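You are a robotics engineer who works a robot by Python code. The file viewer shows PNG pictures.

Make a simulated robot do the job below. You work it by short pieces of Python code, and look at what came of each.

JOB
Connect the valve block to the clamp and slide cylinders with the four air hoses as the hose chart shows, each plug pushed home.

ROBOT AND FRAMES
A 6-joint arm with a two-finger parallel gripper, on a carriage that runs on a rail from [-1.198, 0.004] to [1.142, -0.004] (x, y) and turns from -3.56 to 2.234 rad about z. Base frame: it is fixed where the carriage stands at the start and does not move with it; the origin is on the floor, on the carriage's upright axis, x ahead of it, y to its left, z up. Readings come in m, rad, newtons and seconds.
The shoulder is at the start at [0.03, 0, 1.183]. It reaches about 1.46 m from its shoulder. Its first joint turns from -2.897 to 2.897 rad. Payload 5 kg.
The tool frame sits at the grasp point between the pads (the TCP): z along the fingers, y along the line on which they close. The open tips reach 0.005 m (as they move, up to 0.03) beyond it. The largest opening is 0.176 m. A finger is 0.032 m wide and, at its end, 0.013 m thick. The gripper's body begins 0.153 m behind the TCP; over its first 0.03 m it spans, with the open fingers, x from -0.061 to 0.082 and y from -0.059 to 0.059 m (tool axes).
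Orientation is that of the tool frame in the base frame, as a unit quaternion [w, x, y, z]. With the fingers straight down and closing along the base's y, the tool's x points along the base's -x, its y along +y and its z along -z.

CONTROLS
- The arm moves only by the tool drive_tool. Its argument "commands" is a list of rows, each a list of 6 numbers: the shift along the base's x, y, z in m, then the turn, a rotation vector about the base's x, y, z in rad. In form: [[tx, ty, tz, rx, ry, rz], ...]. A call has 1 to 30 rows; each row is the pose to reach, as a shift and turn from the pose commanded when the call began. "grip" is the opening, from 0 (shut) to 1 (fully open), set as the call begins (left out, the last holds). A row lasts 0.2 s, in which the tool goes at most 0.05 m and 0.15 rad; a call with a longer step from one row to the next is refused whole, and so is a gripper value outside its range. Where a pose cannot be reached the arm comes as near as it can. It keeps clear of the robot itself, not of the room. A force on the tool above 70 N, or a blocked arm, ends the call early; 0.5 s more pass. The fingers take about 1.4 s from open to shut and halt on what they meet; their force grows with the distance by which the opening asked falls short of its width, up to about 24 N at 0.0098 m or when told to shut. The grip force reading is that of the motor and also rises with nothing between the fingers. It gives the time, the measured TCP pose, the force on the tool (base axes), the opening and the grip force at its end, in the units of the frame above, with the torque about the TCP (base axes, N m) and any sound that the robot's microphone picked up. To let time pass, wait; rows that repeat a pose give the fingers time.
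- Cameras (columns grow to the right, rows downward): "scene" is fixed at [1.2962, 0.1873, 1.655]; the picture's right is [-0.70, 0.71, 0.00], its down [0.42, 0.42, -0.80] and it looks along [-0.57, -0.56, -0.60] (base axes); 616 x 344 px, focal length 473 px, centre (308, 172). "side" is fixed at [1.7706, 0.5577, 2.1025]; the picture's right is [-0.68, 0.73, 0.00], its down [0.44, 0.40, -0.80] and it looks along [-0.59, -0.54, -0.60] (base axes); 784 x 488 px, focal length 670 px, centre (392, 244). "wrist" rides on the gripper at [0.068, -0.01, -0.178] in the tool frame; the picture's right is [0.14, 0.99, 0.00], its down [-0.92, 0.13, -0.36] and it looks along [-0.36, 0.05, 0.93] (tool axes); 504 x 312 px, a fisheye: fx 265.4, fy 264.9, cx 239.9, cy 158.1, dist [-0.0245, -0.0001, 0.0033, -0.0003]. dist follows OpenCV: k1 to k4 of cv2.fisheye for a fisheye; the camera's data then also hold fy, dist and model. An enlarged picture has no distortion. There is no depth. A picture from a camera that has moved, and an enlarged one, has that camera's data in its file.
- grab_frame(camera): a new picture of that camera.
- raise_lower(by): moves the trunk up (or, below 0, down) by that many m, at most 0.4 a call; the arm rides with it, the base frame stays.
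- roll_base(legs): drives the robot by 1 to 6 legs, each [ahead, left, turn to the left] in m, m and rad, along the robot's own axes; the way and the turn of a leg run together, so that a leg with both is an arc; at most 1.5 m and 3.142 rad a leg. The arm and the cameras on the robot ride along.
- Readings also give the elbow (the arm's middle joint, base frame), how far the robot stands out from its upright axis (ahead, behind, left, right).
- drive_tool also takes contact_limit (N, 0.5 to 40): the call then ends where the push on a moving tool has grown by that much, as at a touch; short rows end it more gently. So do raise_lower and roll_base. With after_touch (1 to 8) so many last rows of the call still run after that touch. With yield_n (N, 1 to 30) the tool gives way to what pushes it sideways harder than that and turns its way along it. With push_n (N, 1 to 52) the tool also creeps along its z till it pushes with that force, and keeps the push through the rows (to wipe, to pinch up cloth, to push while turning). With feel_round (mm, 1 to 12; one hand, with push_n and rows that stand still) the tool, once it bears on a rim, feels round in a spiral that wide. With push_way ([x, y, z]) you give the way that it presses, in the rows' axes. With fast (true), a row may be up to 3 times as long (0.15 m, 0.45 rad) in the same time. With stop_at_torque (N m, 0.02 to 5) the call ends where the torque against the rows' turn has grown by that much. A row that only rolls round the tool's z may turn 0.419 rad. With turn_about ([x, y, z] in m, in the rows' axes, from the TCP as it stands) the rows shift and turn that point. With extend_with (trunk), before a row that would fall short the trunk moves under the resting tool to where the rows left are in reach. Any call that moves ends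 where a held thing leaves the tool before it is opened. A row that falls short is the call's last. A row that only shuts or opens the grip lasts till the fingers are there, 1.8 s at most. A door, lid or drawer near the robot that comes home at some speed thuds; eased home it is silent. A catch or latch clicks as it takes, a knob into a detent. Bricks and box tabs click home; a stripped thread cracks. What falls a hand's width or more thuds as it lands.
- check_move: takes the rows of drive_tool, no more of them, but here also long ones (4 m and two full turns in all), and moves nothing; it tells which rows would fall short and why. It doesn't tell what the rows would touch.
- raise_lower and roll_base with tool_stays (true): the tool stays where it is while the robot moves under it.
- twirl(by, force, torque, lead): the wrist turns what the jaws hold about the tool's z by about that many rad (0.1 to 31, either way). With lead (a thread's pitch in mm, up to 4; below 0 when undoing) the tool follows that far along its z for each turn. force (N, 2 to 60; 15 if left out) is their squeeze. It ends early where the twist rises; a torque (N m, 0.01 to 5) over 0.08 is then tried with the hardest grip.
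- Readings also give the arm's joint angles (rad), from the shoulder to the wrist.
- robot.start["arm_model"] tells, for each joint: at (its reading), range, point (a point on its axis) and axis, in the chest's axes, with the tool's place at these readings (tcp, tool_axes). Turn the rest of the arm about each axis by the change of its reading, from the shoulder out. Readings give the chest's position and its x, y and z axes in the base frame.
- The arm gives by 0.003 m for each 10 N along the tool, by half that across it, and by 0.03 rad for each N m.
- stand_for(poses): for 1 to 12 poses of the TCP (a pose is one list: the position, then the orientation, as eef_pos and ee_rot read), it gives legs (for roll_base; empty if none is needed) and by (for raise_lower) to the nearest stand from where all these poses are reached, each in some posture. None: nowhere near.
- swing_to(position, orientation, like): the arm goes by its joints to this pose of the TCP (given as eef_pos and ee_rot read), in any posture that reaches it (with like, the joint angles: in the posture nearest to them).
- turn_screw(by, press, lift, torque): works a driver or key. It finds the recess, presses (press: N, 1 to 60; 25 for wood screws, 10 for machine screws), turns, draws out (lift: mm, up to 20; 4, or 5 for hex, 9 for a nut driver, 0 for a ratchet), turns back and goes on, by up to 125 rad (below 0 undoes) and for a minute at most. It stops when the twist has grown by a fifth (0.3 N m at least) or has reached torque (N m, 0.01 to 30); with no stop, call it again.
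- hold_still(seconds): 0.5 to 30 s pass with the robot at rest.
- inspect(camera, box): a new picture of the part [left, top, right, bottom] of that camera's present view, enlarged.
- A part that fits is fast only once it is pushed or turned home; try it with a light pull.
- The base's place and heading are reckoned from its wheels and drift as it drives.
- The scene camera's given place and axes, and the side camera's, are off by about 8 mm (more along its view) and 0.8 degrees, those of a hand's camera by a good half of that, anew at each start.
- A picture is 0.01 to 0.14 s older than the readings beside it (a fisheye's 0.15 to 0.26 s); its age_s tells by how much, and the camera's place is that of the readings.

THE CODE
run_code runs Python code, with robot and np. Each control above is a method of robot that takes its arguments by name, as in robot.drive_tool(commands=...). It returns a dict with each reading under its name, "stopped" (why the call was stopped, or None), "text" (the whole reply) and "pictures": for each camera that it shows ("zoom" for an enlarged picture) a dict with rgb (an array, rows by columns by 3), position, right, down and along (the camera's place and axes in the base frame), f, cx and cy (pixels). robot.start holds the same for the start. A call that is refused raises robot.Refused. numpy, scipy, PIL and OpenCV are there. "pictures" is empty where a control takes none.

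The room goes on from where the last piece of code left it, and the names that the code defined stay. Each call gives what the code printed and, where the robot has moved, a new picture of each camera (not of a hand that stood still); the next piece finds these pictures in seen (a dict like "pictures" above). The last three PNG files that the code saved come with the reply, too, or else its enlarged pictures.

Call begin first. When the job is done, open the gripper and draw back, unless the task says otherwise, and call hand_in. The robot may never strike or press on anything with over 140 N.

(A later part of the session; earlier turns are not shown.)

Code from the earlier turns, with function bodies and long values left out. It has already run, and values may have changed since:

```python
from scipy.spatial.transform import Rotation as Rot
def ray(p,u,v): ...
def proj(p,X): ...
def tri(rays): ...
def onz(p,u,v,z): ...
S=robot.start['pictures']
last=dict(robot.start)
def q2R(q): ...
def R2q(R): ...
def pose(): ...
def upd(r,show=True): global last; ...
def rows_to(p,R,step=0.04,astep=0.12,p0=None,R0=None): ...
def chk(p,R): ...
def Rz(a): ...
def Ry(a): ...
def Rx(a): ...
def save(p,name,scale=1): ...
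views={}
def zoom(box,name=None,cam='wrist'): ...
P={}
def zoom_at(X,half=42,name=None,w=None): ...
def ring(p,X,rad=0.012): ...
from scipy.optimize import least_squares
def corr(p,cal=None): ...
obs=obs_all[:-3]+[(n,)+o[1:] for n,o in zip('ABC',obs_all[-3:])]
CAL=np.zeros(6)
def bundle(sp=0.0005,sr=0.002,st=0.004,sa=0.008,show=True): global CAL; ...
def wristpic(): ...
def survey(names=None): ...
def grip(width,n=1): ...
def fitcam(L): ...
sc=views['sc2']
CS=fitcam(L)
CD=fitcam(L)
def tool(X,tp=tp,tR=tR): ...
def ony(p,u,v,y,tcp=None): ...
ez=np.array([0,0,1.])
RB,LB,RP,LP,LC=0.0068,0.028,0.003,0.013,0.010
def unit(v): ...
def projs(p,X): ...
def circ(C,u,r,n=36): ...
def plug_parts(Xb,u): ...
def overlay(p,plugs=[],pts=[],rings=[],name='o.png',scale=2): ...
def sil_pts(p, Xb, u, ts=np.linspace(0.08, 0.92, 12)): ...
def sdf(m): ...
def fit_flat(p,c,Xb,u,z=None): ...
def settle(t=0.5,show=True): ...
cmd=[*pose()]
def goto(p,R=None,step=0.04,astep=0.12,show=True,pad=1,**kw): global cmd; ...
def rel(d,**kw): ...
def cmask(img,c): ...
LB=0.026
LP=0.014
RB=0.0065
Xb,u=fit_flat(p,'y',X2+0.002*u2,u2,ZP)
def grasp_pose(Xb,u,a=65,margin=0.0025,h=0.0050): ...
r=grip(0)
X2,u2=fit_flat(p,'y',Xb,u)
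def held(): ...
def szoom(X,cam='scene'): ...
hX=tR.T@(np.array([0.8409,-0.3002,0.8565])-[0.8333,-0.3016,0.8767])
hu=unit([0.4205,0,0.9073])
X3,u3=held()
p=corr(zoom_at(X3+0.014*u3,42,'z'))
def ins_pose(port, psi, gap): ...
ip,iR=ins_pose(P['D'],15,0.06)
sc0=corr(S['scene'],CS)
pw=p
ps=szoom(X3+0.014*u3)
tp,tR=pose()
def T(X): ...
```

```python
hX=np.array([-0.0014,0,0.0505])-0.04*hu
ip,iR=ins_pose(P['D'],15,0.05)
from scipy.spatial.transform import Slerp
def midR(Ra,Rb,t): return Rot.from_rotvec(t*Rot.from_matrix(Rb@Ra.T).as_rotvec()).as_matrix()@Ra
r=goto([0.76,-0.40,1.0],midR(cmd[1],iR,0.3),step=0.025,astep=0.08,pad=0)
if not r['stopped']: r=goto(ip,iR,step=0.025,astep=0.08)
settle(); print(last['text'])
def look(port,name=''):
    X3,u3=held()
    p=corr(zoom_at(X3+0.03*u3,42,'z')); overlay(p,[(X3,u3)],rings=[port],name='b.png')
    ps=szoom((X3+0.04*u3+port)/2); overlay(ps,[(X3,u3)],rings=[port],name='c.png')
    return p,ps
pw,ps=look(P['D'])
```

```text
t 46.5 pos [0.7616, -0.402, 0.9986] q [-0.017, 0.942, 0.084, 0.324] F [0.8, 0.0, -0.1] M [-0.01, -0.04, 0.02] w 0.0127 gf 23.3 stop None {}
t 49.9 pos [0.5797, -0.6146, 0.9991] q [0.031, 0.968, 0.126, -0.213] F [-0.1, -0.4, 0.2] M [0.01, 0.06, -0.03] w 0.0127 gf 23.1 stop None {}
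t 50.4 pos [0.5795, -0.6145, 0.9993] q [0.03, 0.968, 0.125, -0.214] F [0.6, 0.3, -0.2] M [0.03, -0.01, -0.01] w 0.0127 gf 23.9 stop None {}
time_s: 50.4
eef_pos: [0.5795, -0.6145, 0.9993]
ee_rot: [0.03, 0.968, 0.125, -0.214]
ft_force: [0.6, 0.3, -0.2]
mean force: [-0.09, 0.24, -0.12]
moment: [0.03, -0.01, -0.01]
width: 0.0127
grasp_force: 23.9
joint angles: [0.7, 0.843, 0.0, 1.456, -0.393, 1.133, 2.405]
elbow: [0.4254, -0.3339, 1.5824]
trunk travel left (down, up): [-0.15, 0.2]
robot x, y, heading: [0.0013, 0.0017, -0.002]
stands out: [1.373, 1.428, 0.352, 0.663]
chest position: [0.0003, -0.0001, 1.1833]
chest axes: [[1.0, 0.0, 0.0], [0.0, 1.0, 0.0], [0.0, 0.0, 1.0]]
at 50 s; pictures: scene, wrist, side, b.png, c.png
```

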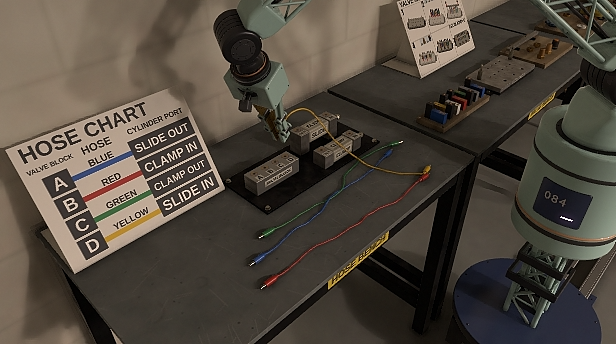

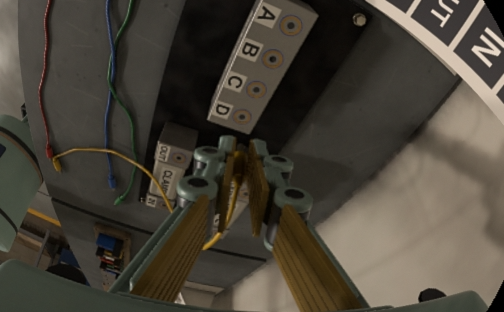

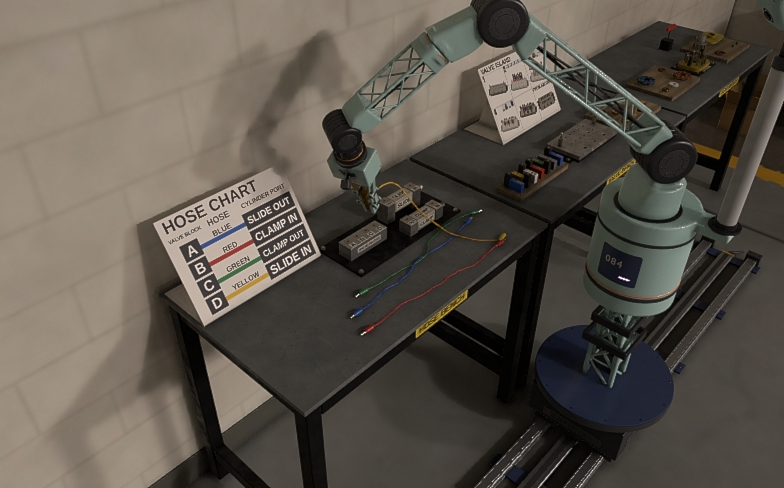

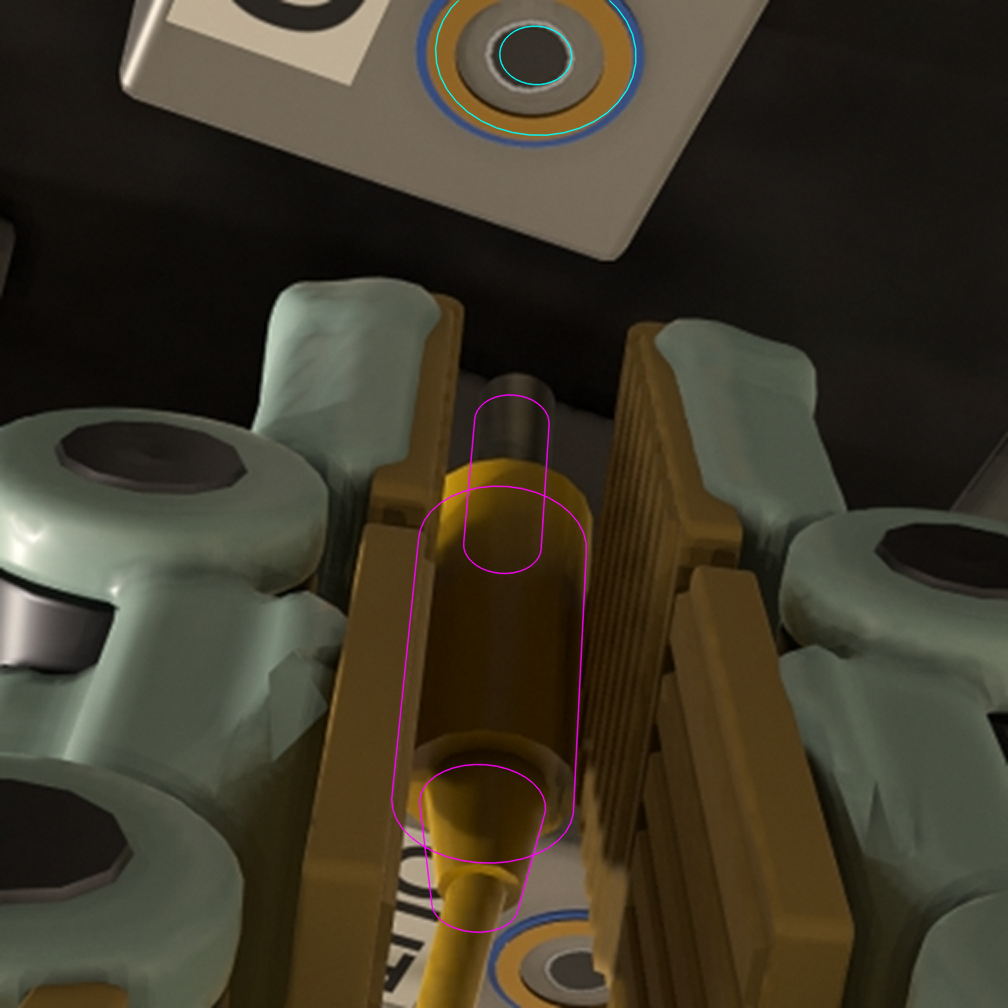

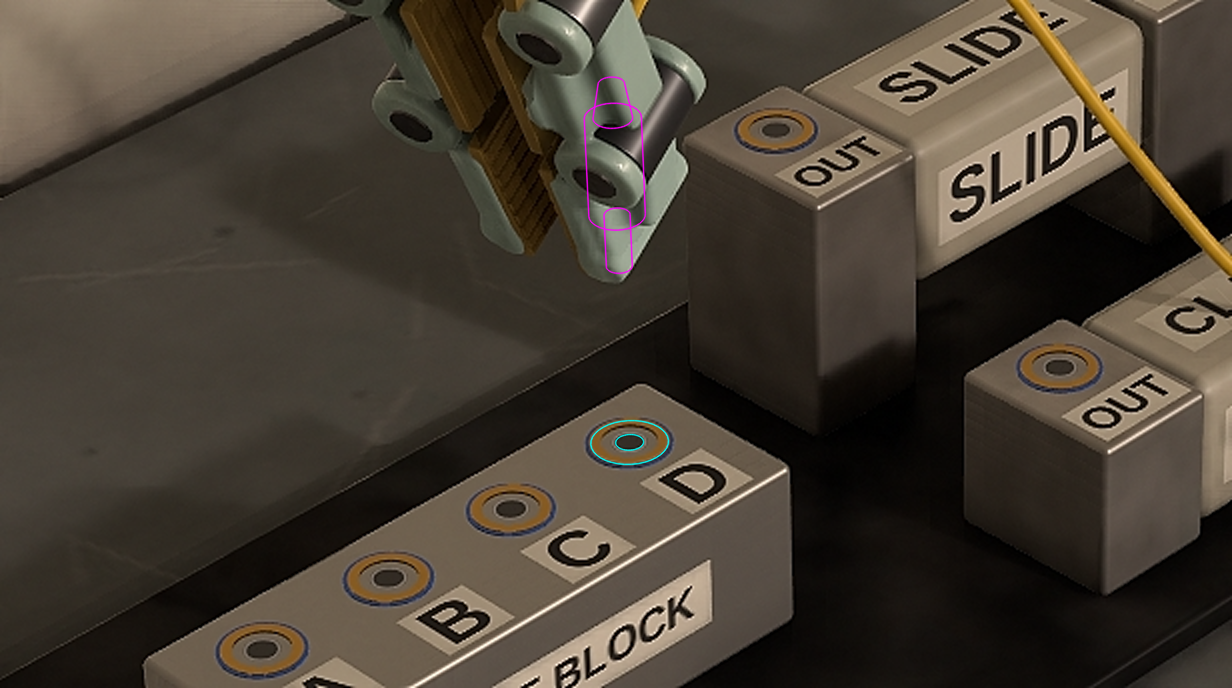

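```python
seenk=set(); Ms=[]
for n,q,_,_ in obs+[(k,v,0,0) for k,v in views.items() if 'tcp' in v and k in('pl_b','cr','w_f','z','pl_a')]:
    k=tuple(q['position'])
    if k in seenk: continue
    seenk.add(k); tp_,tR_=q['tcp']; Rc=tR_.T@np.array([q['right'],q['down'],q['along']]).T
    print(n,tR_.T@(q['position']-tp_),Rot.from_matrix(Rc).as_rotvec()); Ms.append(np.r_[tR_.T@(q['position']-tp_),Rot.from_matrix(Rc).as_rotvec()])
Ms=np.array(Ms); print(Ms.mean(0),Ms.std(0))
```

```text
A [ 0.0686 -0.0111 -0.1784] [-0.3029 -0.2649  1.4155]
A [ 0.0711 -0.0117 -0.1781] [-0.3066 -0.2632  1.4137]
A [ 0.0695 -0.0093 -0.1795] [-0.3009 -0.2661  1.4164]
D [ 0.0673 -0.0098 -0.1775] [-0.3056 -0.2641  1.4146]
A [ 0.0664 -0.0093 -0.1777] [-0.3082 -0.2639  1.4154]
A [ 0.0673 -0.01   -0.1774] [-0.3056 -0.2638  1.4148]
A [ 0.0692 -0.0075 -0.1786] [-0.3062 -0.2657  1.4165]
w_f [ 0.0679 -0.0095 -0.1799] [-0.3032 -0.263   1.4136]
pl_b [ 0.0671 -0.0086 -0.1798] [-0.3053 -0.2668  1.4146]
cr [ 0.0687 -0.0105 -0.178 ] [-0.3038 -0.266   1.4154]
z [ 0.0685 -0.0099 -0.1793] [-0.3057 -0.2644  1.4152]
[ 0.0683 -0.0098 -0.1786 -0.3049 -0.2647  1.4151] [0.0013 0.0011 0.0009 0.002  0.0012 0.0009]
at 50 s; pictures: none, as the robot has not moved
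```

```python
M0=Ms.mean(0)
def fromtool(p):
    q=dict(p); tp_,tR_=p['tcp']; Rc=tR_@Rot.from_rotvec(M0[3:]).as_matrix()
    q['position']=tp_+tR_@M0[:3]; q['right'],q['down'],q['along']=Rc.T; return q
obs_cam=list(obs); Pold=dict(P); CALold=CAL.copy()
obs=[(n,fromtool(q),u_,v_) for n,q,u_,v_ in obs_cam]
bundle(sp=0.0005,sr=0.0015,st=0.005)
```

```text
cal [-0.0019 -0.0067 -0.0094  0.008   0.0048  0.0001] cost 19.029800027636252
A [ 0.6719 -0.6191  0.9035]
B [ 0.634  -0.6192  0.9036]
C [ 0.5961 -0.6192  0.9035]
CI [ 0.3391 -0.5695  0.9019]
CO [ 0.4625 -0.5695  0.9016]
D [ 0.5583 -0.6192  0.9035]
SI [ 0.3392 -0.6661  0.9277]
SO [ 0.4626 -0.6661  0.9275]
[0.6 0.4 0.5 0.2 0.4 0.5 0.5 0.3 0.4 0.3 0.3 0.1 0.3 0.2 0.1 0.3 0.5 0.3 0.4 0.6 0.5 0.3 0.5 0.3 0.2 0.3 0.2 0.1 0.3 0.3 0.1 0.2 0.1 0.2 0.2 0.  0.4
 0.1 0.3 0.1 0.2 0.  0.2 0.1 0.2 0.2]
[[ 0.0004 -0.0004  0.0007  0.0021  0.0022  0.0002]
 [ 0.      0.     -0.0004 -0.0011 -0.0002 -0.0002]
 [-0.0001  0.0003 -0.001  -0.0005 -0.0005  0.0002]
 [-0.      0.0004  0.0007 -0.0016  0.0001 -0.0006]
 [-0.0001 -0.0001 -0.0002  0.0008 -0.0007  0.0013]
 [-0.0005 -0.0003  0.0001  0.0008 -0.0014 -0.0004]
 [ 0.0002  0.      0.     -0.0002  0.0005 -0.0005]]
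sd [0.0006 0.0006 0.0014 0.0014 0.0019 0.0033 0.0007 0.0006 0.001 ]
at 50 s; pictures: none, as the robot has not moved
```

```python
def wcam(p): 
    if 'tcp' not in p: p['tcp']=pose()
    return corr(fromtool(p))
def wristpic(): return wcam(robot.grab_frame(camera='wrist')['pictures']['wrist'])
def wzoom(X,half=42): return wcam(zoom_at(X,half,'z'))
L=[(sc,P[n],np.array(uv)/2,0.7) for n,uv in dict(A=(324,452),B=(385,417),C=(444,384),D=(502,352),SO=(572,201),SI=(736,113),CO=(710,315),CI=(870,219)).items()]
def raw(p,c):
    q=dict(p); 
    for k in ('position','right','down','along'): q[k]=S[c][k]
    return q
tp,tR=pose()
L+=[(raw(ps,'scene'),tp+tR@np.array([0.0155,sy*0.0243,-0.018]),np.array(uv)/2,1.5) for sy,uv in ((-1,(594,183)),(1,(410,125)))]
CS=fitcam(L)
pw=wcam(views['z'])
# held plug: top silhouette points of tip, body front and body back
def top_pts(p,Xb,u):
    v=p['position']-Xb; vp=unit(v-(v@u)*u)
    return np.array([Xb+(LB+LP-0.0005)*u+RP*vp,Xb+LB*u+RB*vp,Xb+RB*vp])
def fit_held(p,uvs,h0=0.0055,sh=0.001,tilt0=None,stilt=0.02):
    tp,tR=p['tcp']; a0=np.arctan2(hu[2],hu[0]) if tilt0 is None else tilt0
    def res(x):
        X=np.array([x[0],x[3],x[1]]); uu=np.array([np.cos(x[2]),0,np.sin(x[2])])
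        q=projs(p,top_pts(p,tp+tR@X,tR@uu)); h=(X-[-0.016,0,0.0264])@[uu[2],0,-uu[0]]
        return np.r_[((q-np.array(uvs)/2)/[3,1]).ravel(),(h-h0)/sh,(x[2]-a0)/stilt,x[3]/0.0005]
    s=least_squares(res,[hX[0],hX[2],a0,0],x_scale=[.001,.001,.02,.001]); x=s.x
    X=np.array([x[0],x[3],x[1]]); uu=np.array([np.cos(x[2]),0,np.sin(x[2])])
    print('held',X,np.degrees(x[2]),'h',(X-[-0.016,0,0.0264])@[uu[2],0,-uu[0]],'margin',(X-[0.016,0,0.0264])@uu+LB,np.round(s.fun,1))
    return X,uu
hX,hu=fit_held(pw,[(518,374),(509,459),(490,733)])
ip,iR=ins_pose(P['D'],15,0.012)
goto(ip,iR,step=0.01); settle()
def look(port):
    X3,u3=held()
    p=wzoom(X3+0.03*u3,42); overlay(p,[(X3,u3)],rings=[port],name='b.png')
    ps=szoom((X3+0.04*u3+port)/2); overlay(ps,[(X3,u3)],rings=[port],name='c.png')
    print('tip-port',X3+0.04*u3-port,'axis',u3)
    return p,ps
pw,ps=look(P['D'])
```

```text
[ 0.0135 -0.0109 -0.0045 -0.0024 -0.0011  0.0099] [ 0.1  0.8  0.2  0.9  0.2  0.4 -0.4  0.   0.4 -0.2 -0.4 -0.  -0.7  0.3 -0.2  0.3  0.6 -1.3  0.3 -1.2]
held [-0.0154 -0.0001  0.0137] 63.92087284972488 h 0.006090898321377518 margin 0.0007487133615299742 [-0.1 -0.9  0.2  2.  -0.1 -1.   0.6 -1.1 -0.1]
t 51.7 pos [0.5789, -0.6147, 0.961] q [0.03, 0.966, 0.126, -0.226] F [0.3, 0.1, 0.3] M [-0.01, 0.0, 0.01] w 0.0127 gf 23.3 stop None {}
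t 52.2 pos [0.5787, -0.6147, 0.9611] q [0.032, 0.966, 0.126, -0.224] F [-0.9, -0.4, 0.8] M [0.01, 0.01, 0.0] w 0.0127 gf 23.4 stop None {}
tip-port [ 0.0012 -0.0008  0.0121] axis [ 0.0002 -0.0055 -1.    ]
at 52 s; pictures: scene, wrist, side, b.png, c.png
```

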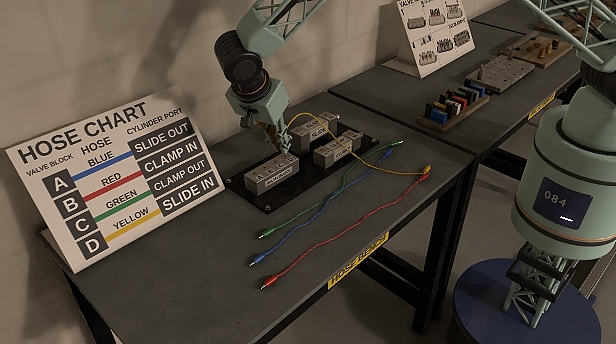

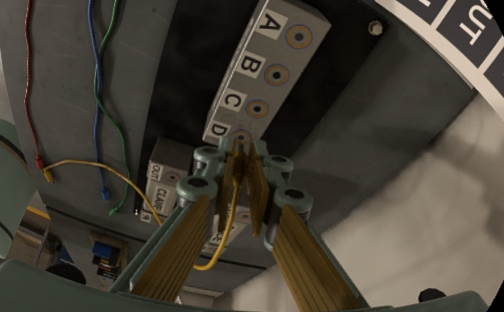

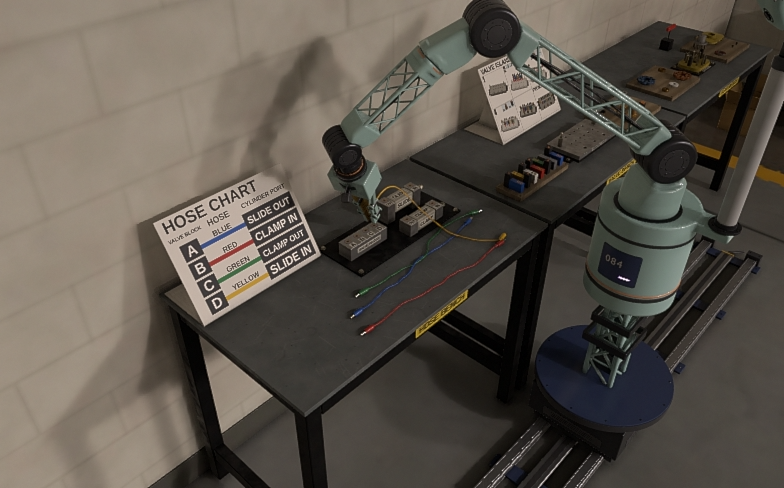

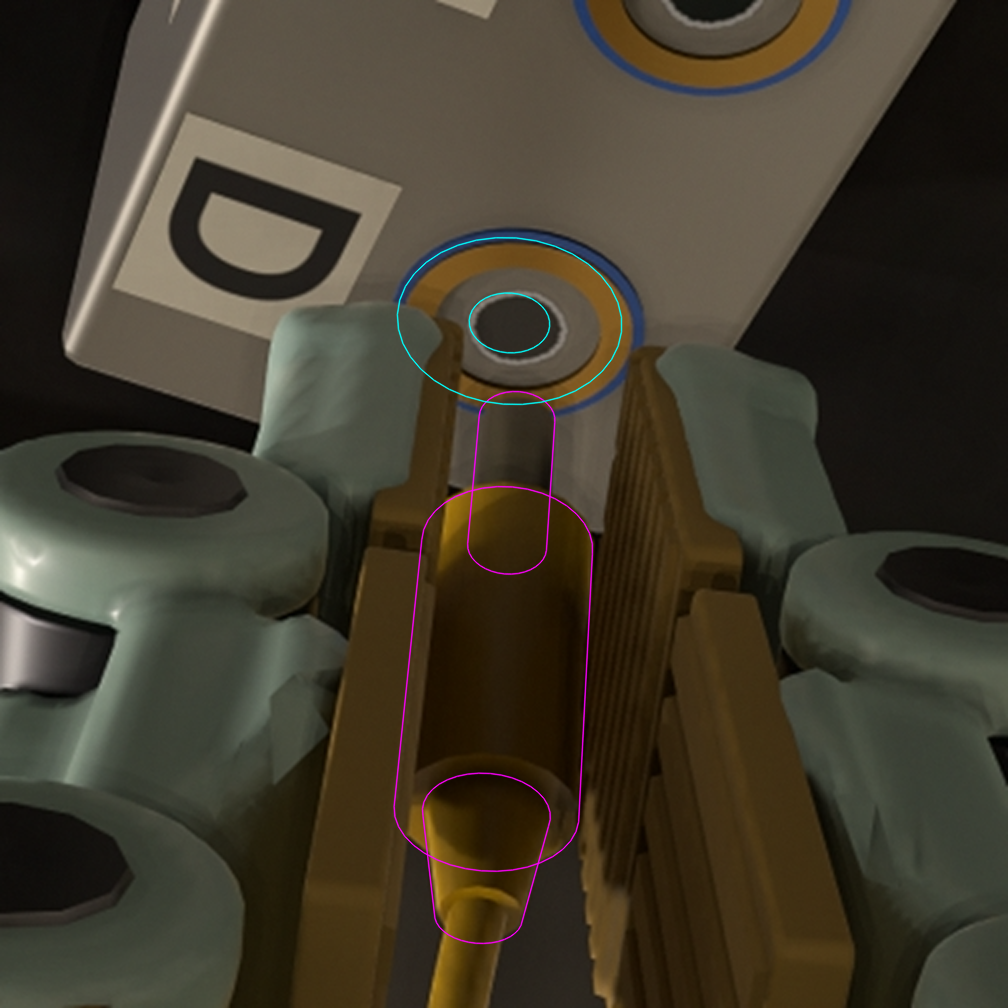

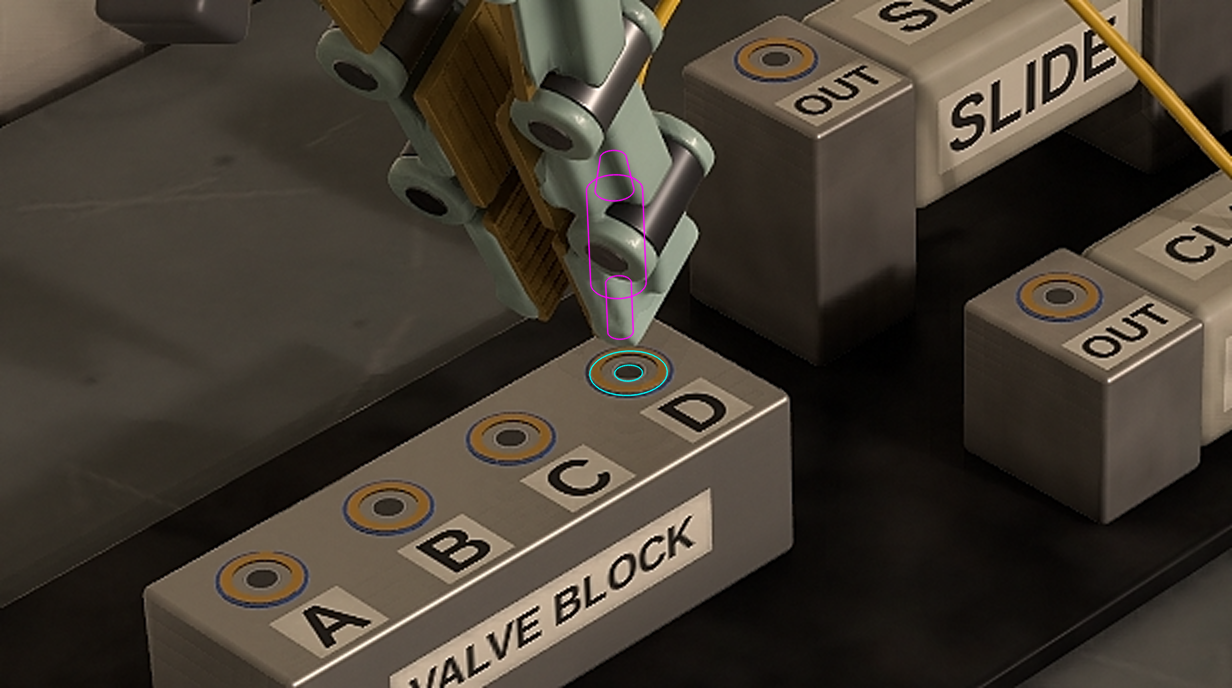

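```python
Dp=onz(pw,518/2,329/2,P['D'][2]); print(Dp)
X3,u3=held(); tip=X3+0.04*u3
d=Dp-tip; d[2]=-0.009
rel(d,step=0.004); settle()
pw,ps=look(Dp); import shutil; shutil.copy('b.png','a.png')
```

```text
[ 0.5579 -0.6201  0.9035]
t 53.2 pos [0.5767, -0.6134, 0.9515] q [0.032, 0.966, 0.126, -0.224] F [1.0, 0.0, -0.5] M [-0.01, -0.02, 0.02] w 0.0127 gf 23.5 stop None {}
t 53.7 pos [0.5767, -0.6134, 0.9515] q [0.032, 0.966, 0.126, -0.224] F [0.3, -1.3, -0.3] M [0.01, 0.0, 0.0] w 0.0127 gf 23.8 stop None {}
tip-port [-0.0005  0.0014  0.0025] axis [ 0.0002 -0.0055 -1.    ]
at 54 s; pictures: scene, wrist, side, b.png, c.png, a.png
```

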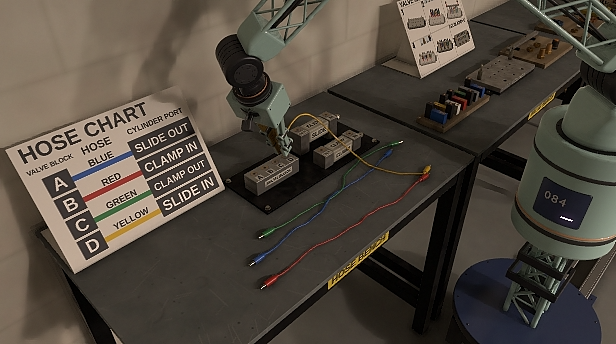

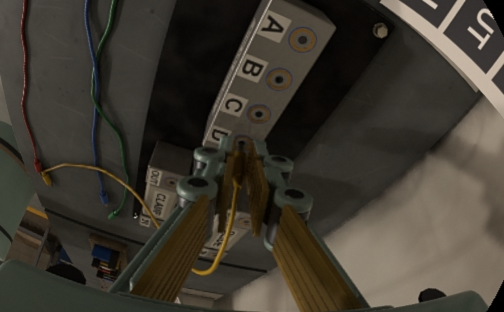

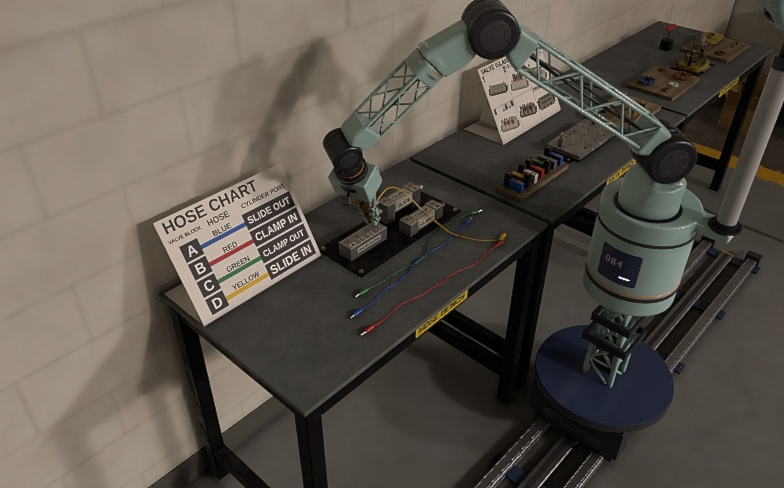

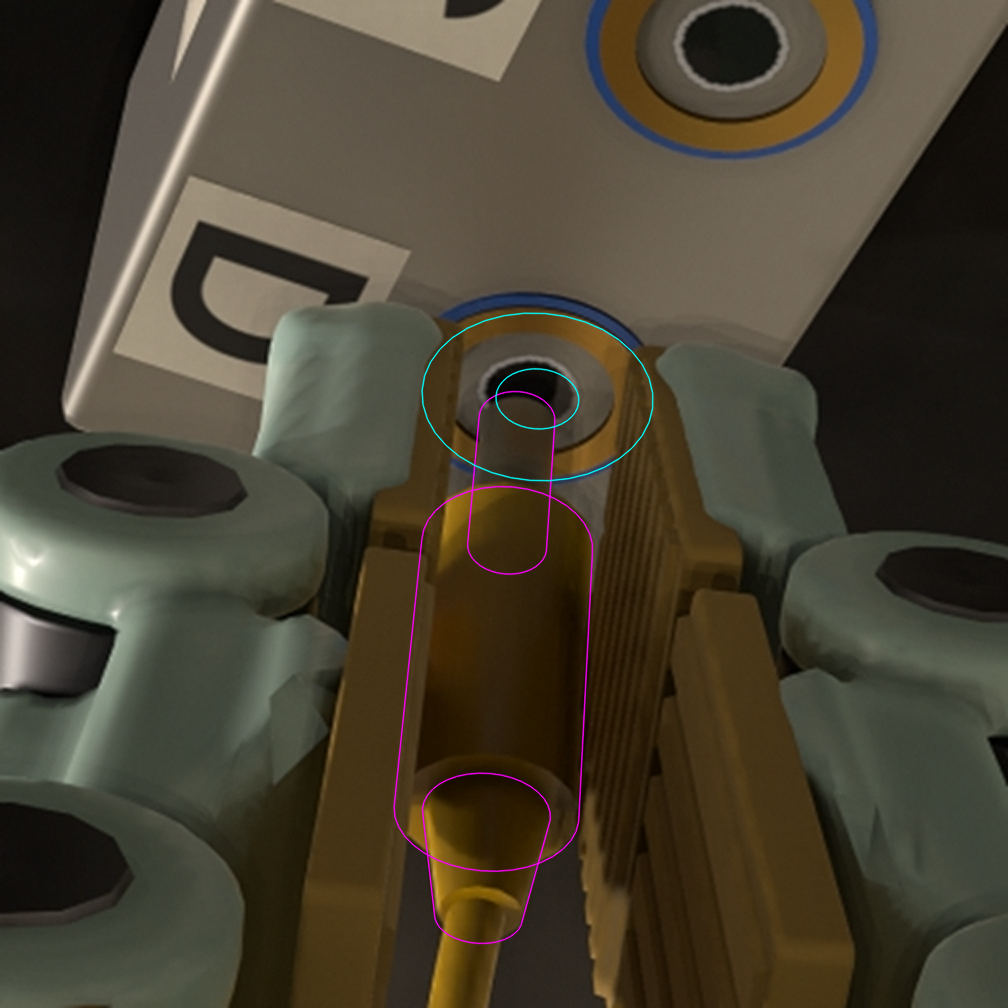

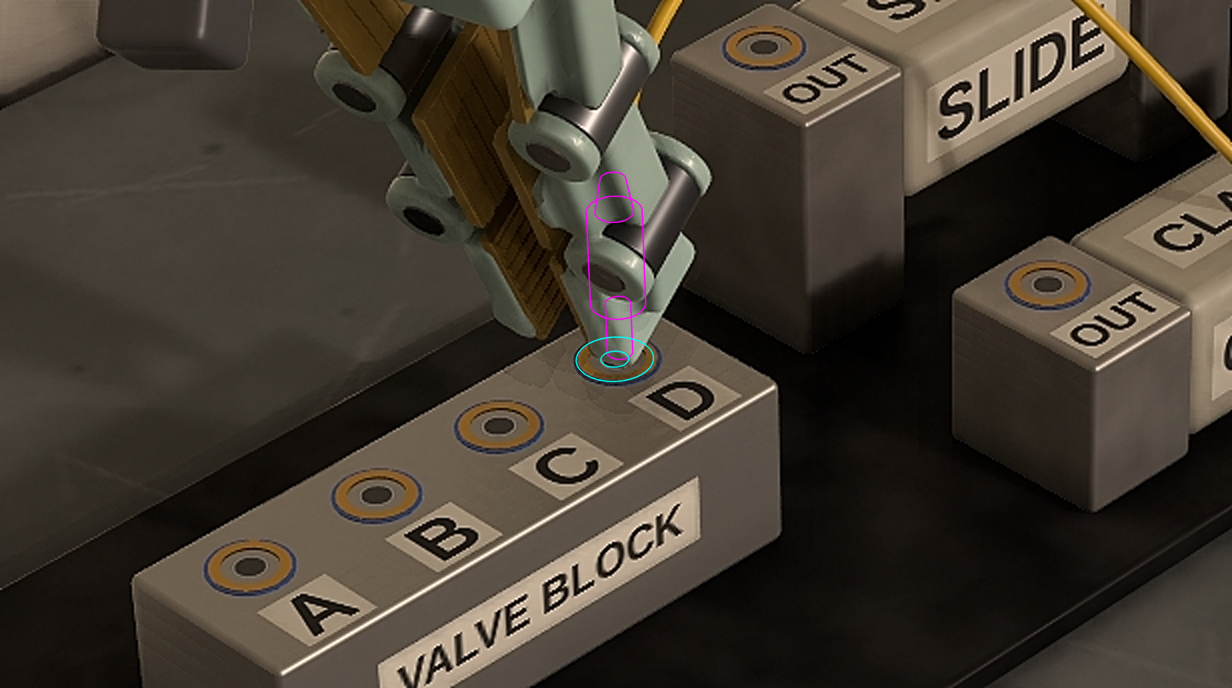

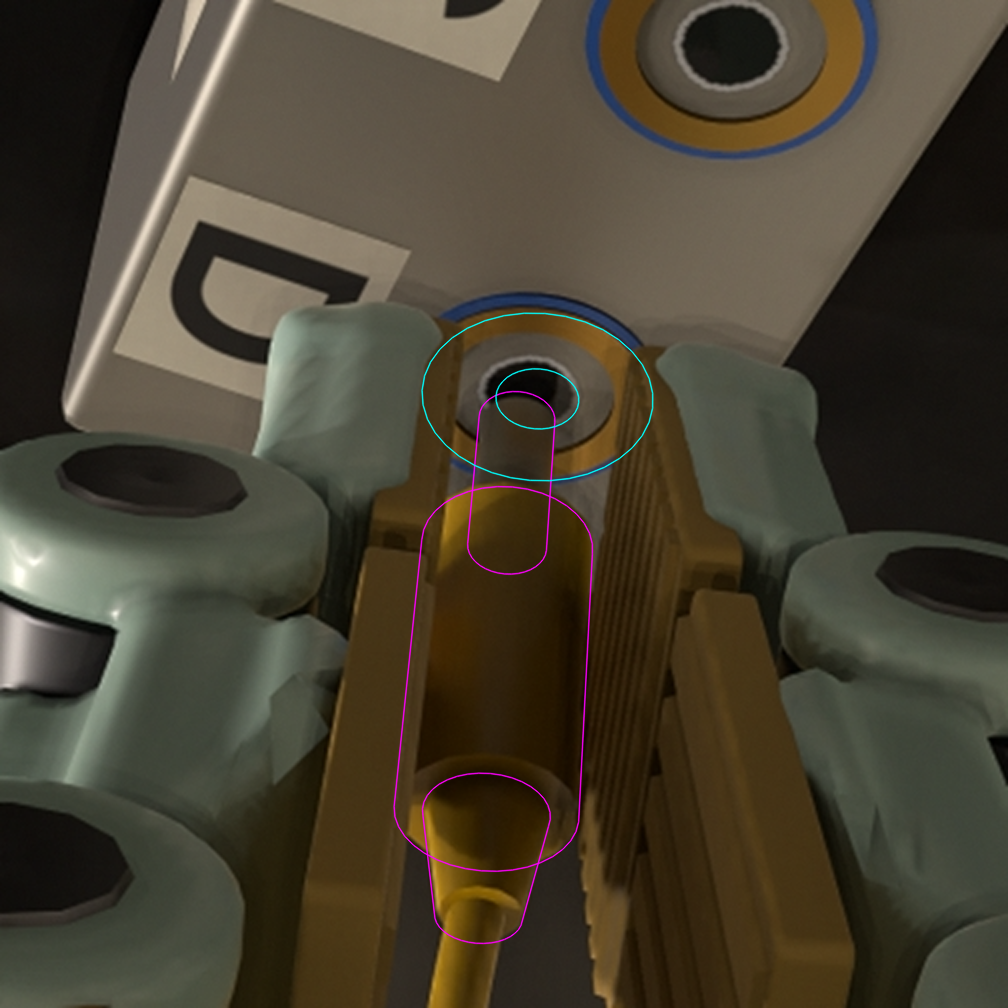

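```python
Dp=onz(pw,528/2,392/2,P['D'][2]); X3,u3=held(); tip=X3+0.04*u3; d=Dp-tip; print(d); d[2]=0
rel(d*0.9,step=0.004); settle(0.5,False)
def tipz(port): X3,u3=held(); return (X3+0.04*u3-port)*1000
print(tipz(Dp))
r=rel([0,0,-0.02],step=0.001,contact_limit=6,pad=0); print(r['text'])
settle(); print(last['mean force'],tipz(Dp))
pw,ps=look(Dp)
```

```text
[ 0.0008 -0.0005 -0.0025]
t 54.2 pos [0.5777, -0.6156, 0.9525] q [0.031, 0.966, 0.126, -0.224] F [-0.2, -0.5, 0.2] M [0.04, 0.02, -0.02] w 0.0127 gf 23.6 stop None {}
[-0.0379 -1.6879  3.4843]
t 58.1 pos [0.5781, -0.6144, 0.9435] q [0.031, 0.966, 0.126, -0.224] F [1.1, 0.1, 0.4] M [0.04, -0.03, -0.02] w 0.0127 gf 24.0 stop stopped in row 14: the force on the tool changed by as much as was asked; the commanded pose now lies on the row's line, as far along as the tool got {}
['time_s: 58.1', 'eef_pos: [0.5781, -0.6144, 0.9435]', 'ee_rot: [0.031, 0.966, 0.126, -0.224]']
time_s: 58.1
eef_pos: [0.5781, -0.6144, 0.9435]
ee_rot: [0.031, 0.966, 0.126, -0.224]
ft_force: [1.1, 0.1, 0.4]
moment: [0.04, -0.03, -0.02]
width: 0.0127
grasp_force: 24.0
joint angles: [0.696, 0.906, 0.0, 1.468, -0.422, 1.08, 2.447]
elbow: [0.4448, -0.346, 1.5443]
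joints allow a turn about the tool's z of: [0.524, -5.411]
trunk travel left (down, up): [-0.15, 0.2]
robot x, y, heading: [0.0013, 0.0017, -0.002]
stands out: [1.373, 1.428, 0.352, 0.662]
chest position: [0.0003, -0.0001, 1.1833]
chest axes: [[1.0, -0.0001, -0.0001], [0.0001, 1.0, 0.0], [0.0001, 0.0, 1.0]]
stopped in row 14: the force on the tool changed by as much as was asked; the commanded pose now lies on the row's line, as far along as the tool got
t 58.6 pos [0.5781, -0.6144, 0.9435] q [0.031, 0.966, 0.126, -0.224] F [0.5, 0.8, -0.9] M [0.01, -0.01, -0.01] w 0.0127 gf 23.1 stop None {}
[0.27, 0.6, -0.77] [ 0.5483 -0.3914 -5.521 ]
tip-port [ 0.0005 -0.0004 -0.0055] axis [-0.0001 -0.0036 -1.    ]
at 59 s; pictures: scene, wrist, side, b.png, c.png
```

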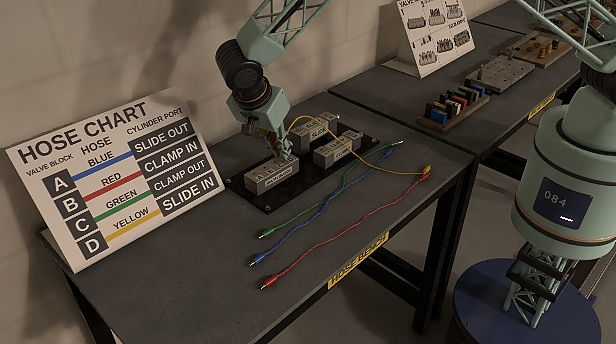

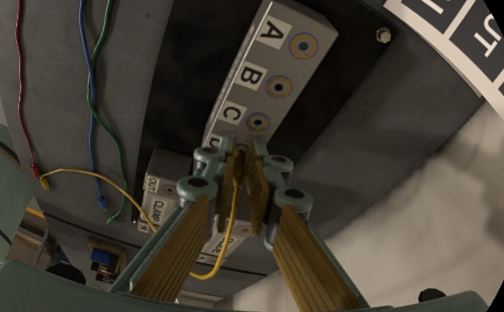

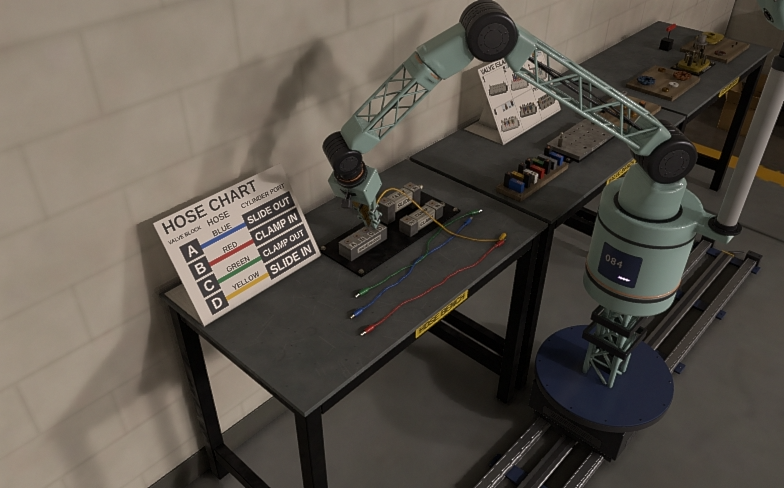

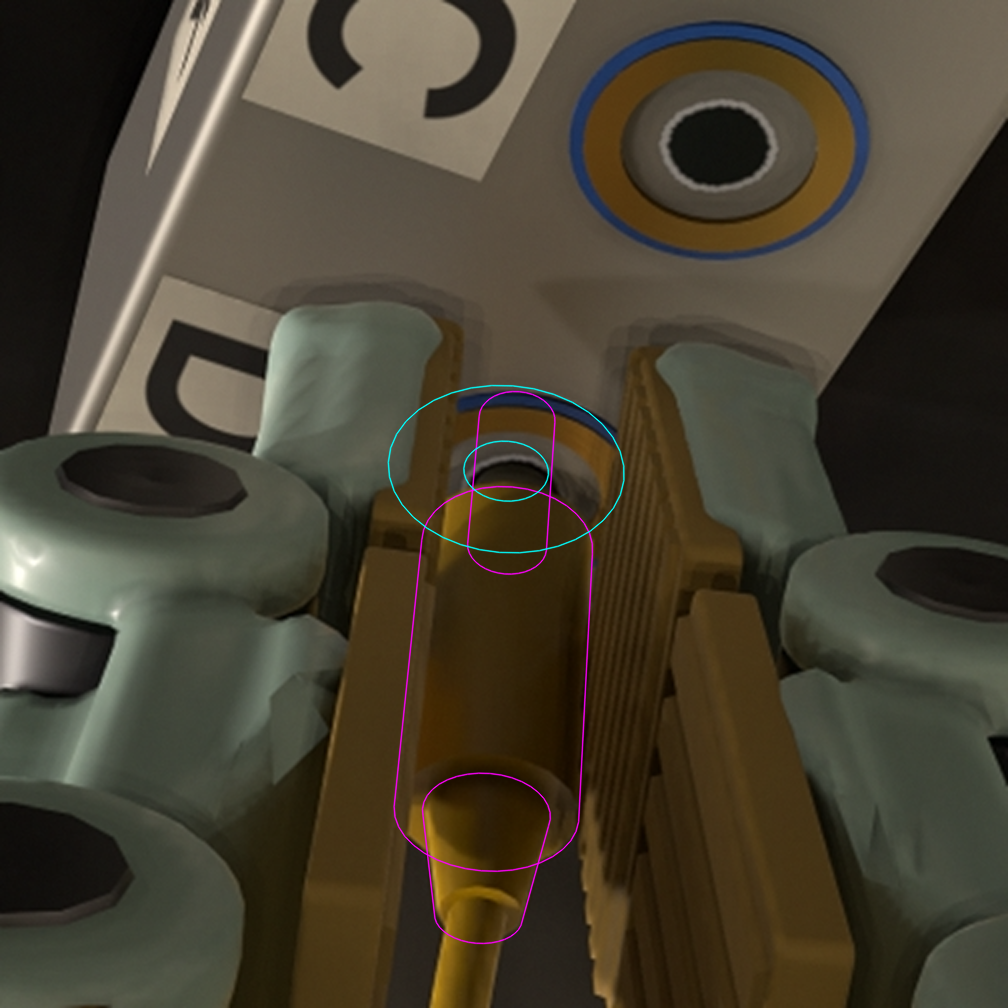

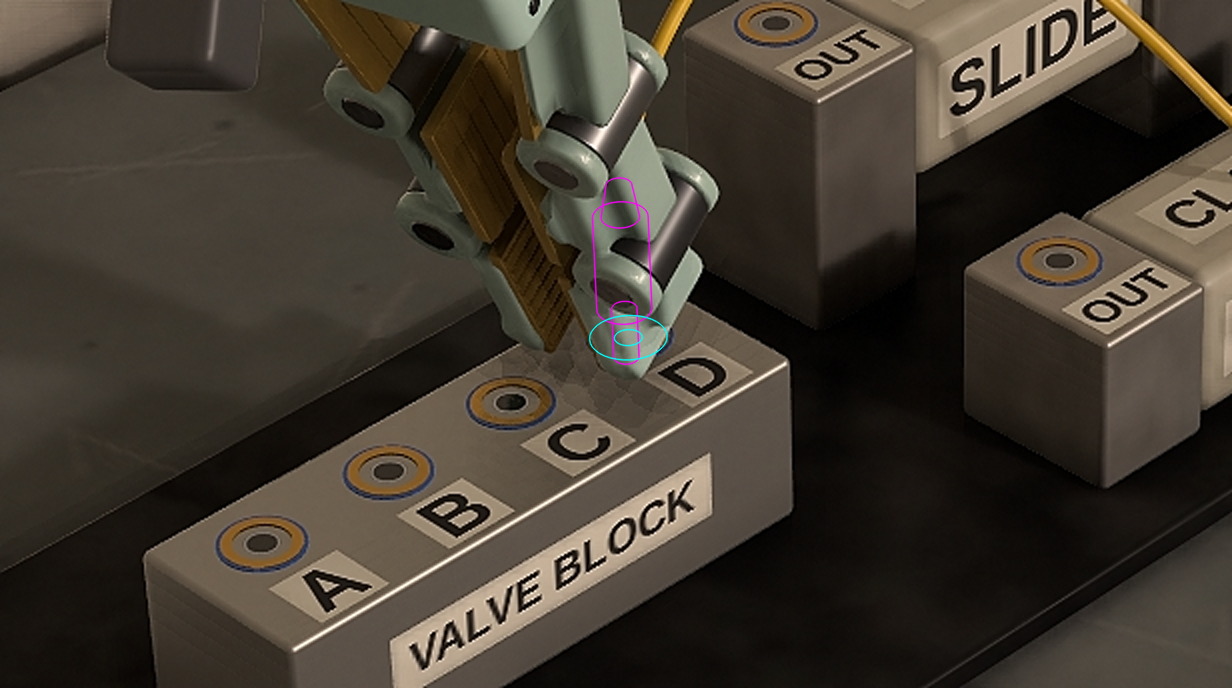

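```python
def push(port,fmax=22,n=14,dz=0.0012):
    for i in range(n):
        r=rel([0,0,-dz],step=0.002,pad=2,show=False)
        F=np.array(r.get('mean force',r['ft_force']))
        extra=[l for l in r['text'].split('\n') if not any(l.startswith(k) for k in KN)]
        print(i,'tip',np.round(tipz(port),1),'F',F,r['ft_force'],'M',r['moment'],'w',r['width'],extra)
        if r['stopped'] or np.linalg.norm(r['ft_force'])>fmax: break
KN=['time_s','eef_pos','ee_rot','ft_force','mean force','moment','width','grasp_force','joint','elbow','trunk','robot x','stands','chest']
_goto=goto
def goto(p,R=None,step=0.04,astep=0.12,show=True,pad=1,**kw):
    global cmd
    if R is None: R=cmd[1]
    p=np.array(p,float)
    while True:
        rows=rows_to(p,R,step,astep,*cmd)
        rows=rows+[rows[-1]]*pad
        r=upd(robot.drive_tool(commands=rows[:30],**kw),show)
        extra=[l for l in r['text'].split('\n') if not any(l.startswith(k) for k in KN)]
        if extra and show: print('  >>',extra)
        if r['stopped']:
            cmd=[*pose()]; return r
        row=np.array(rows[:30][-1]); cmd=[cmd[0]+row[:3],Rot.from_rotvec(row[3:]).as_matrix()@cmd[1]]
        if len(rows)<=30: 
            e=np.linalg.norm(pose()[0]-cmd[0])
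            if e>0.005 and show: print('!! off by',pose()[0]-cmd[0])
            return r
push(Dp,fmax=20)
pw,ps=look(Dp)
```

```text
0 tip [ 0.5 -0.4 -5.5] F [1.56 1.73 2.19] [1.6, 1.8, 1.8] M [0.08, -0.04, -0.05] w 0.0127 []
1 tip [ 0.5 -0.4 -5.6] F [2.14 2.73 4.77] [2.4, 2.1, 4.6] M [0.09, 0.02, -0.04] w 0.0127 []
2 tip [ 0.5 -0.4 -5.7] F [1.55 2.87 7.01] [1.6, 3.3, 6.7] M [0.07, 0.09, -0.08] w 0.0127 []
3 tip [ 0.6 -0.  -6.6] F [1.   3.09 9.04] [0.3, 2.9, 9.9] M [0.1, 0.14, -0.07] w 0.0127 []
4 tip [ 0.6  0.  -7.1] F [ 1.02  3.21 10.79] [1.7, 1.9, 11.5] M [0.08, 0.22, -0.06] w 0.0127 []
5 tip [ 0.3 -1.4 -8.4] F [ 0.29  2.73 11.9 ] [1.4, 3.0, 13.4] M [0.04, 0.23, -0.05] w 0.0127 []
6 tip [  1.5   0.8 -10.3] F [0.37 2.63 9.74] [0.2, 2.1, 10.0] M [0.07, 0.14, -0.04] w 0.0127 []
7 tip [  1.   -1.1 -12.1] F [0.9  2.82 9.83] [1.3, 2.5, 9.0] M [0.04, 0.17, -0.02] w 0.0127 ['heard: snap']
8 tip [ -0.1  -0.5 -12.2] F [0.96 2.57 9.61] [0.9, 2.3, 9.8] M [0.05, 0.17, -0.04] w 0.0127 []
9 tip [ -0.1  -0.4 -12.3] F [ 0.33  2.3  12.15] [-0.1, 2.8, 12.2] M [0.04, 0.19, -0.06] w 0.0127 []
10 tip [ -0.2  -0.4 -12.3] F [ 0.58  2.98 16.59] [-0.6, 2.7, 16.8] M [0.04, 0.27, -0.09] w 0.0127 []
11 tip [ -0.2  -0.4 -12.3] F [-1.01  3.57 19.06] [-1.4, 3.7, 19.0] M [0.02, 0.38, -0.07] w 0.0127 []
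12 tip [ -0.3  -0.5 -12.4] F [-1.81  3.6  21.39] [-1.8, 4.0, 22.0] M [0.06, 0.44, -0.07] w 0.0127 []
tip-port [-0.0003 -0.0005 -0.0124] axis [-0.0118 -0.0075 -0.9999]
at 68 s; pictures: scene, wrist, side, b.png, c.png
```

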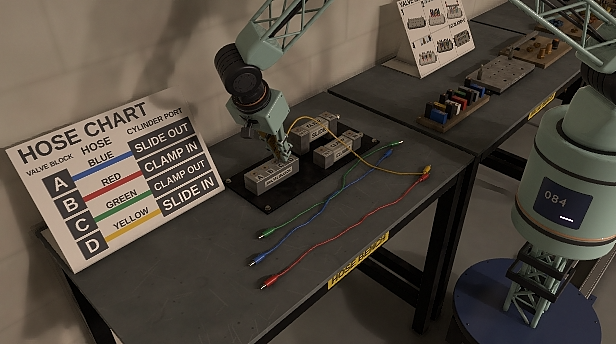

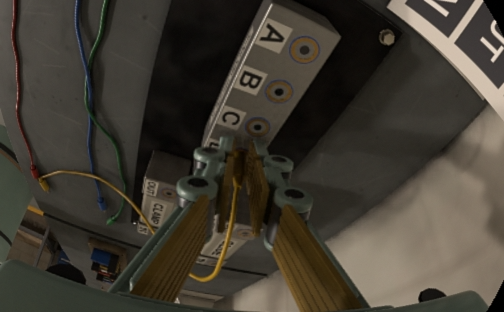

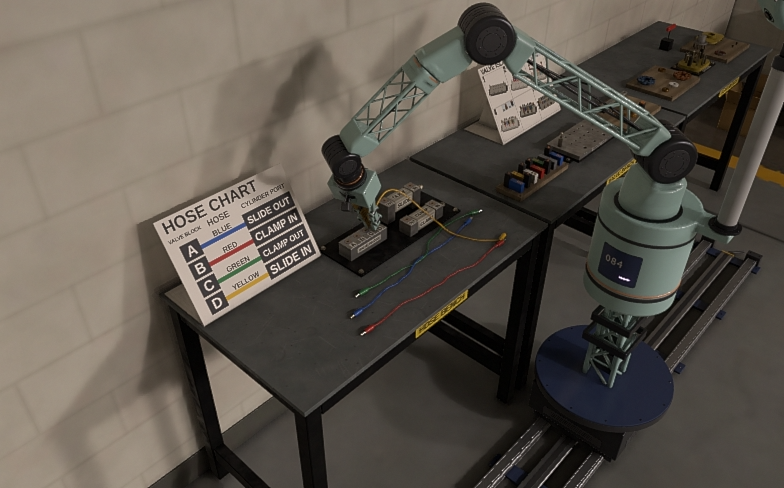

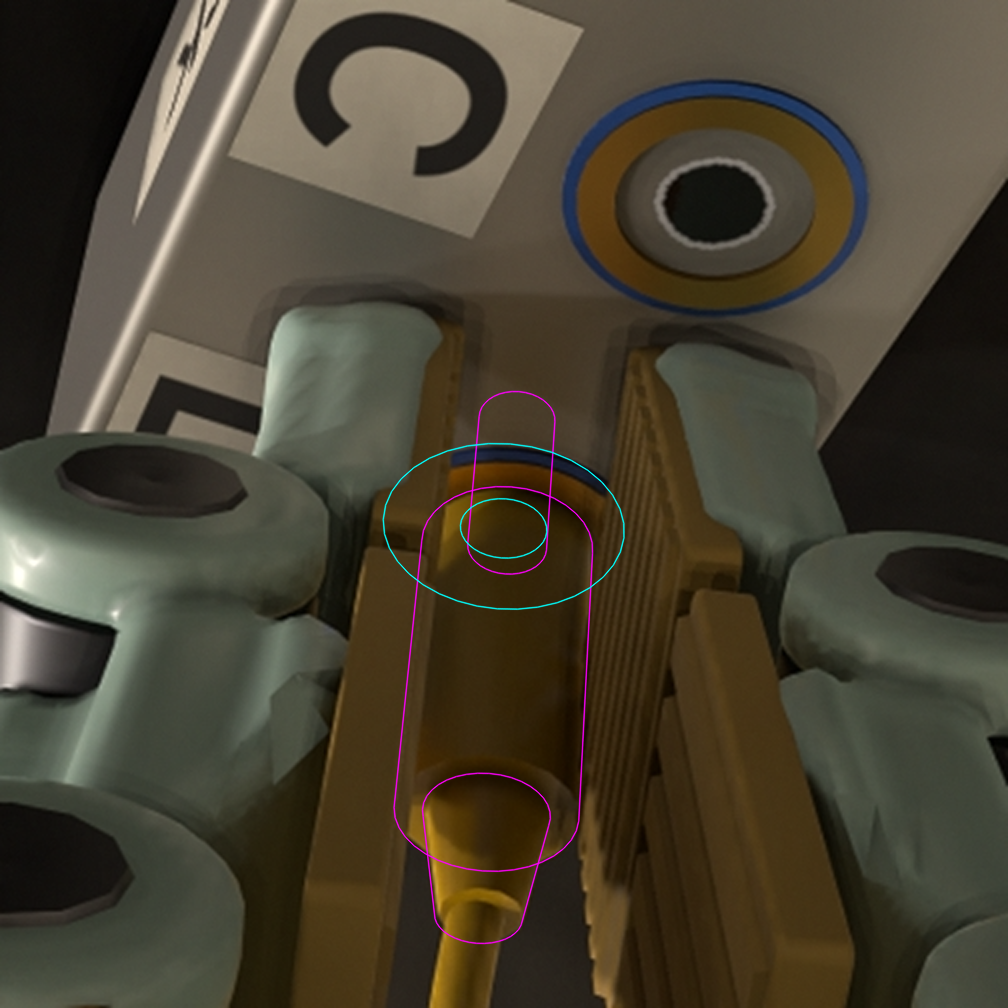

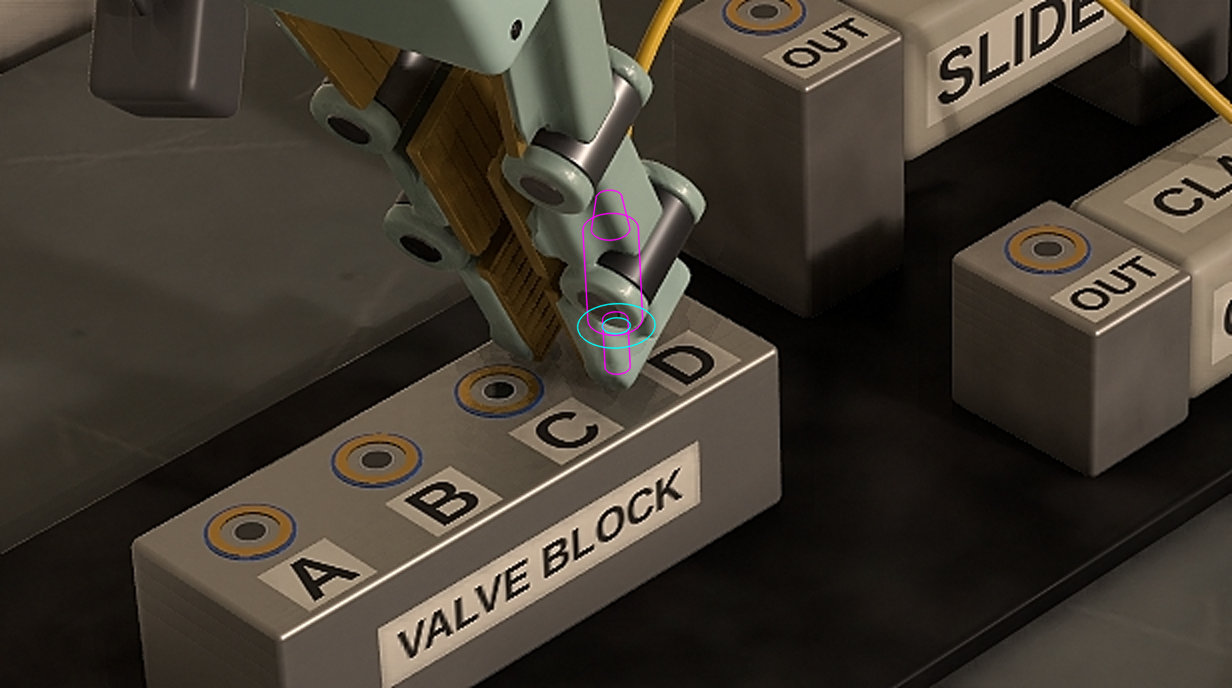

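```python
def unload_pull(port,pull=3.5):
    for i in range(14):
        F=np.array(last.get('mean force',last['ft_force']))
        if F[2]<-pull: break
        dz=0.003 if F[2]>9 else 0.001
        r=rel([0,0,dz],step=0.003,pad=3,show=False)
        print('up',np.round(tipz(port),1),r['mean force'],[l for l in r['text'].split('\n') if 'heard' in l])
    F=np.array(last['mean force']); 
    r=rel([0,0,F[2]*0.00035],step=0.003,pad=3,show=False); print('rest',np.round(tipz(port),1),r['mean force'])
unload_pull(Dp)
```

```text
up [ -0.3  -0.5 -12.4] [-0.49, 2.66, 14.52] []
up [ -0.2  -0.5 -12.3] [0.49, 2.42, 9.48] []
up [ -0.3  -0.5 -12.3] [1.53, 2.44, 2.09] []
up [ -0.3  -0.4 -12.3] [0.65, 0.47, -0.19] []
up [ -0.4  -0.4 -12.3] [0.55, 0.44, -2.81] []
up [ -0.4  -1.4 -12.9] [0.75, 0.81, -7.98] []
rest [ -0.5  -1.2 -12.9] [1.42, 0.92, -1.57]
at 75 s; pictures: scene, wrist, side
```

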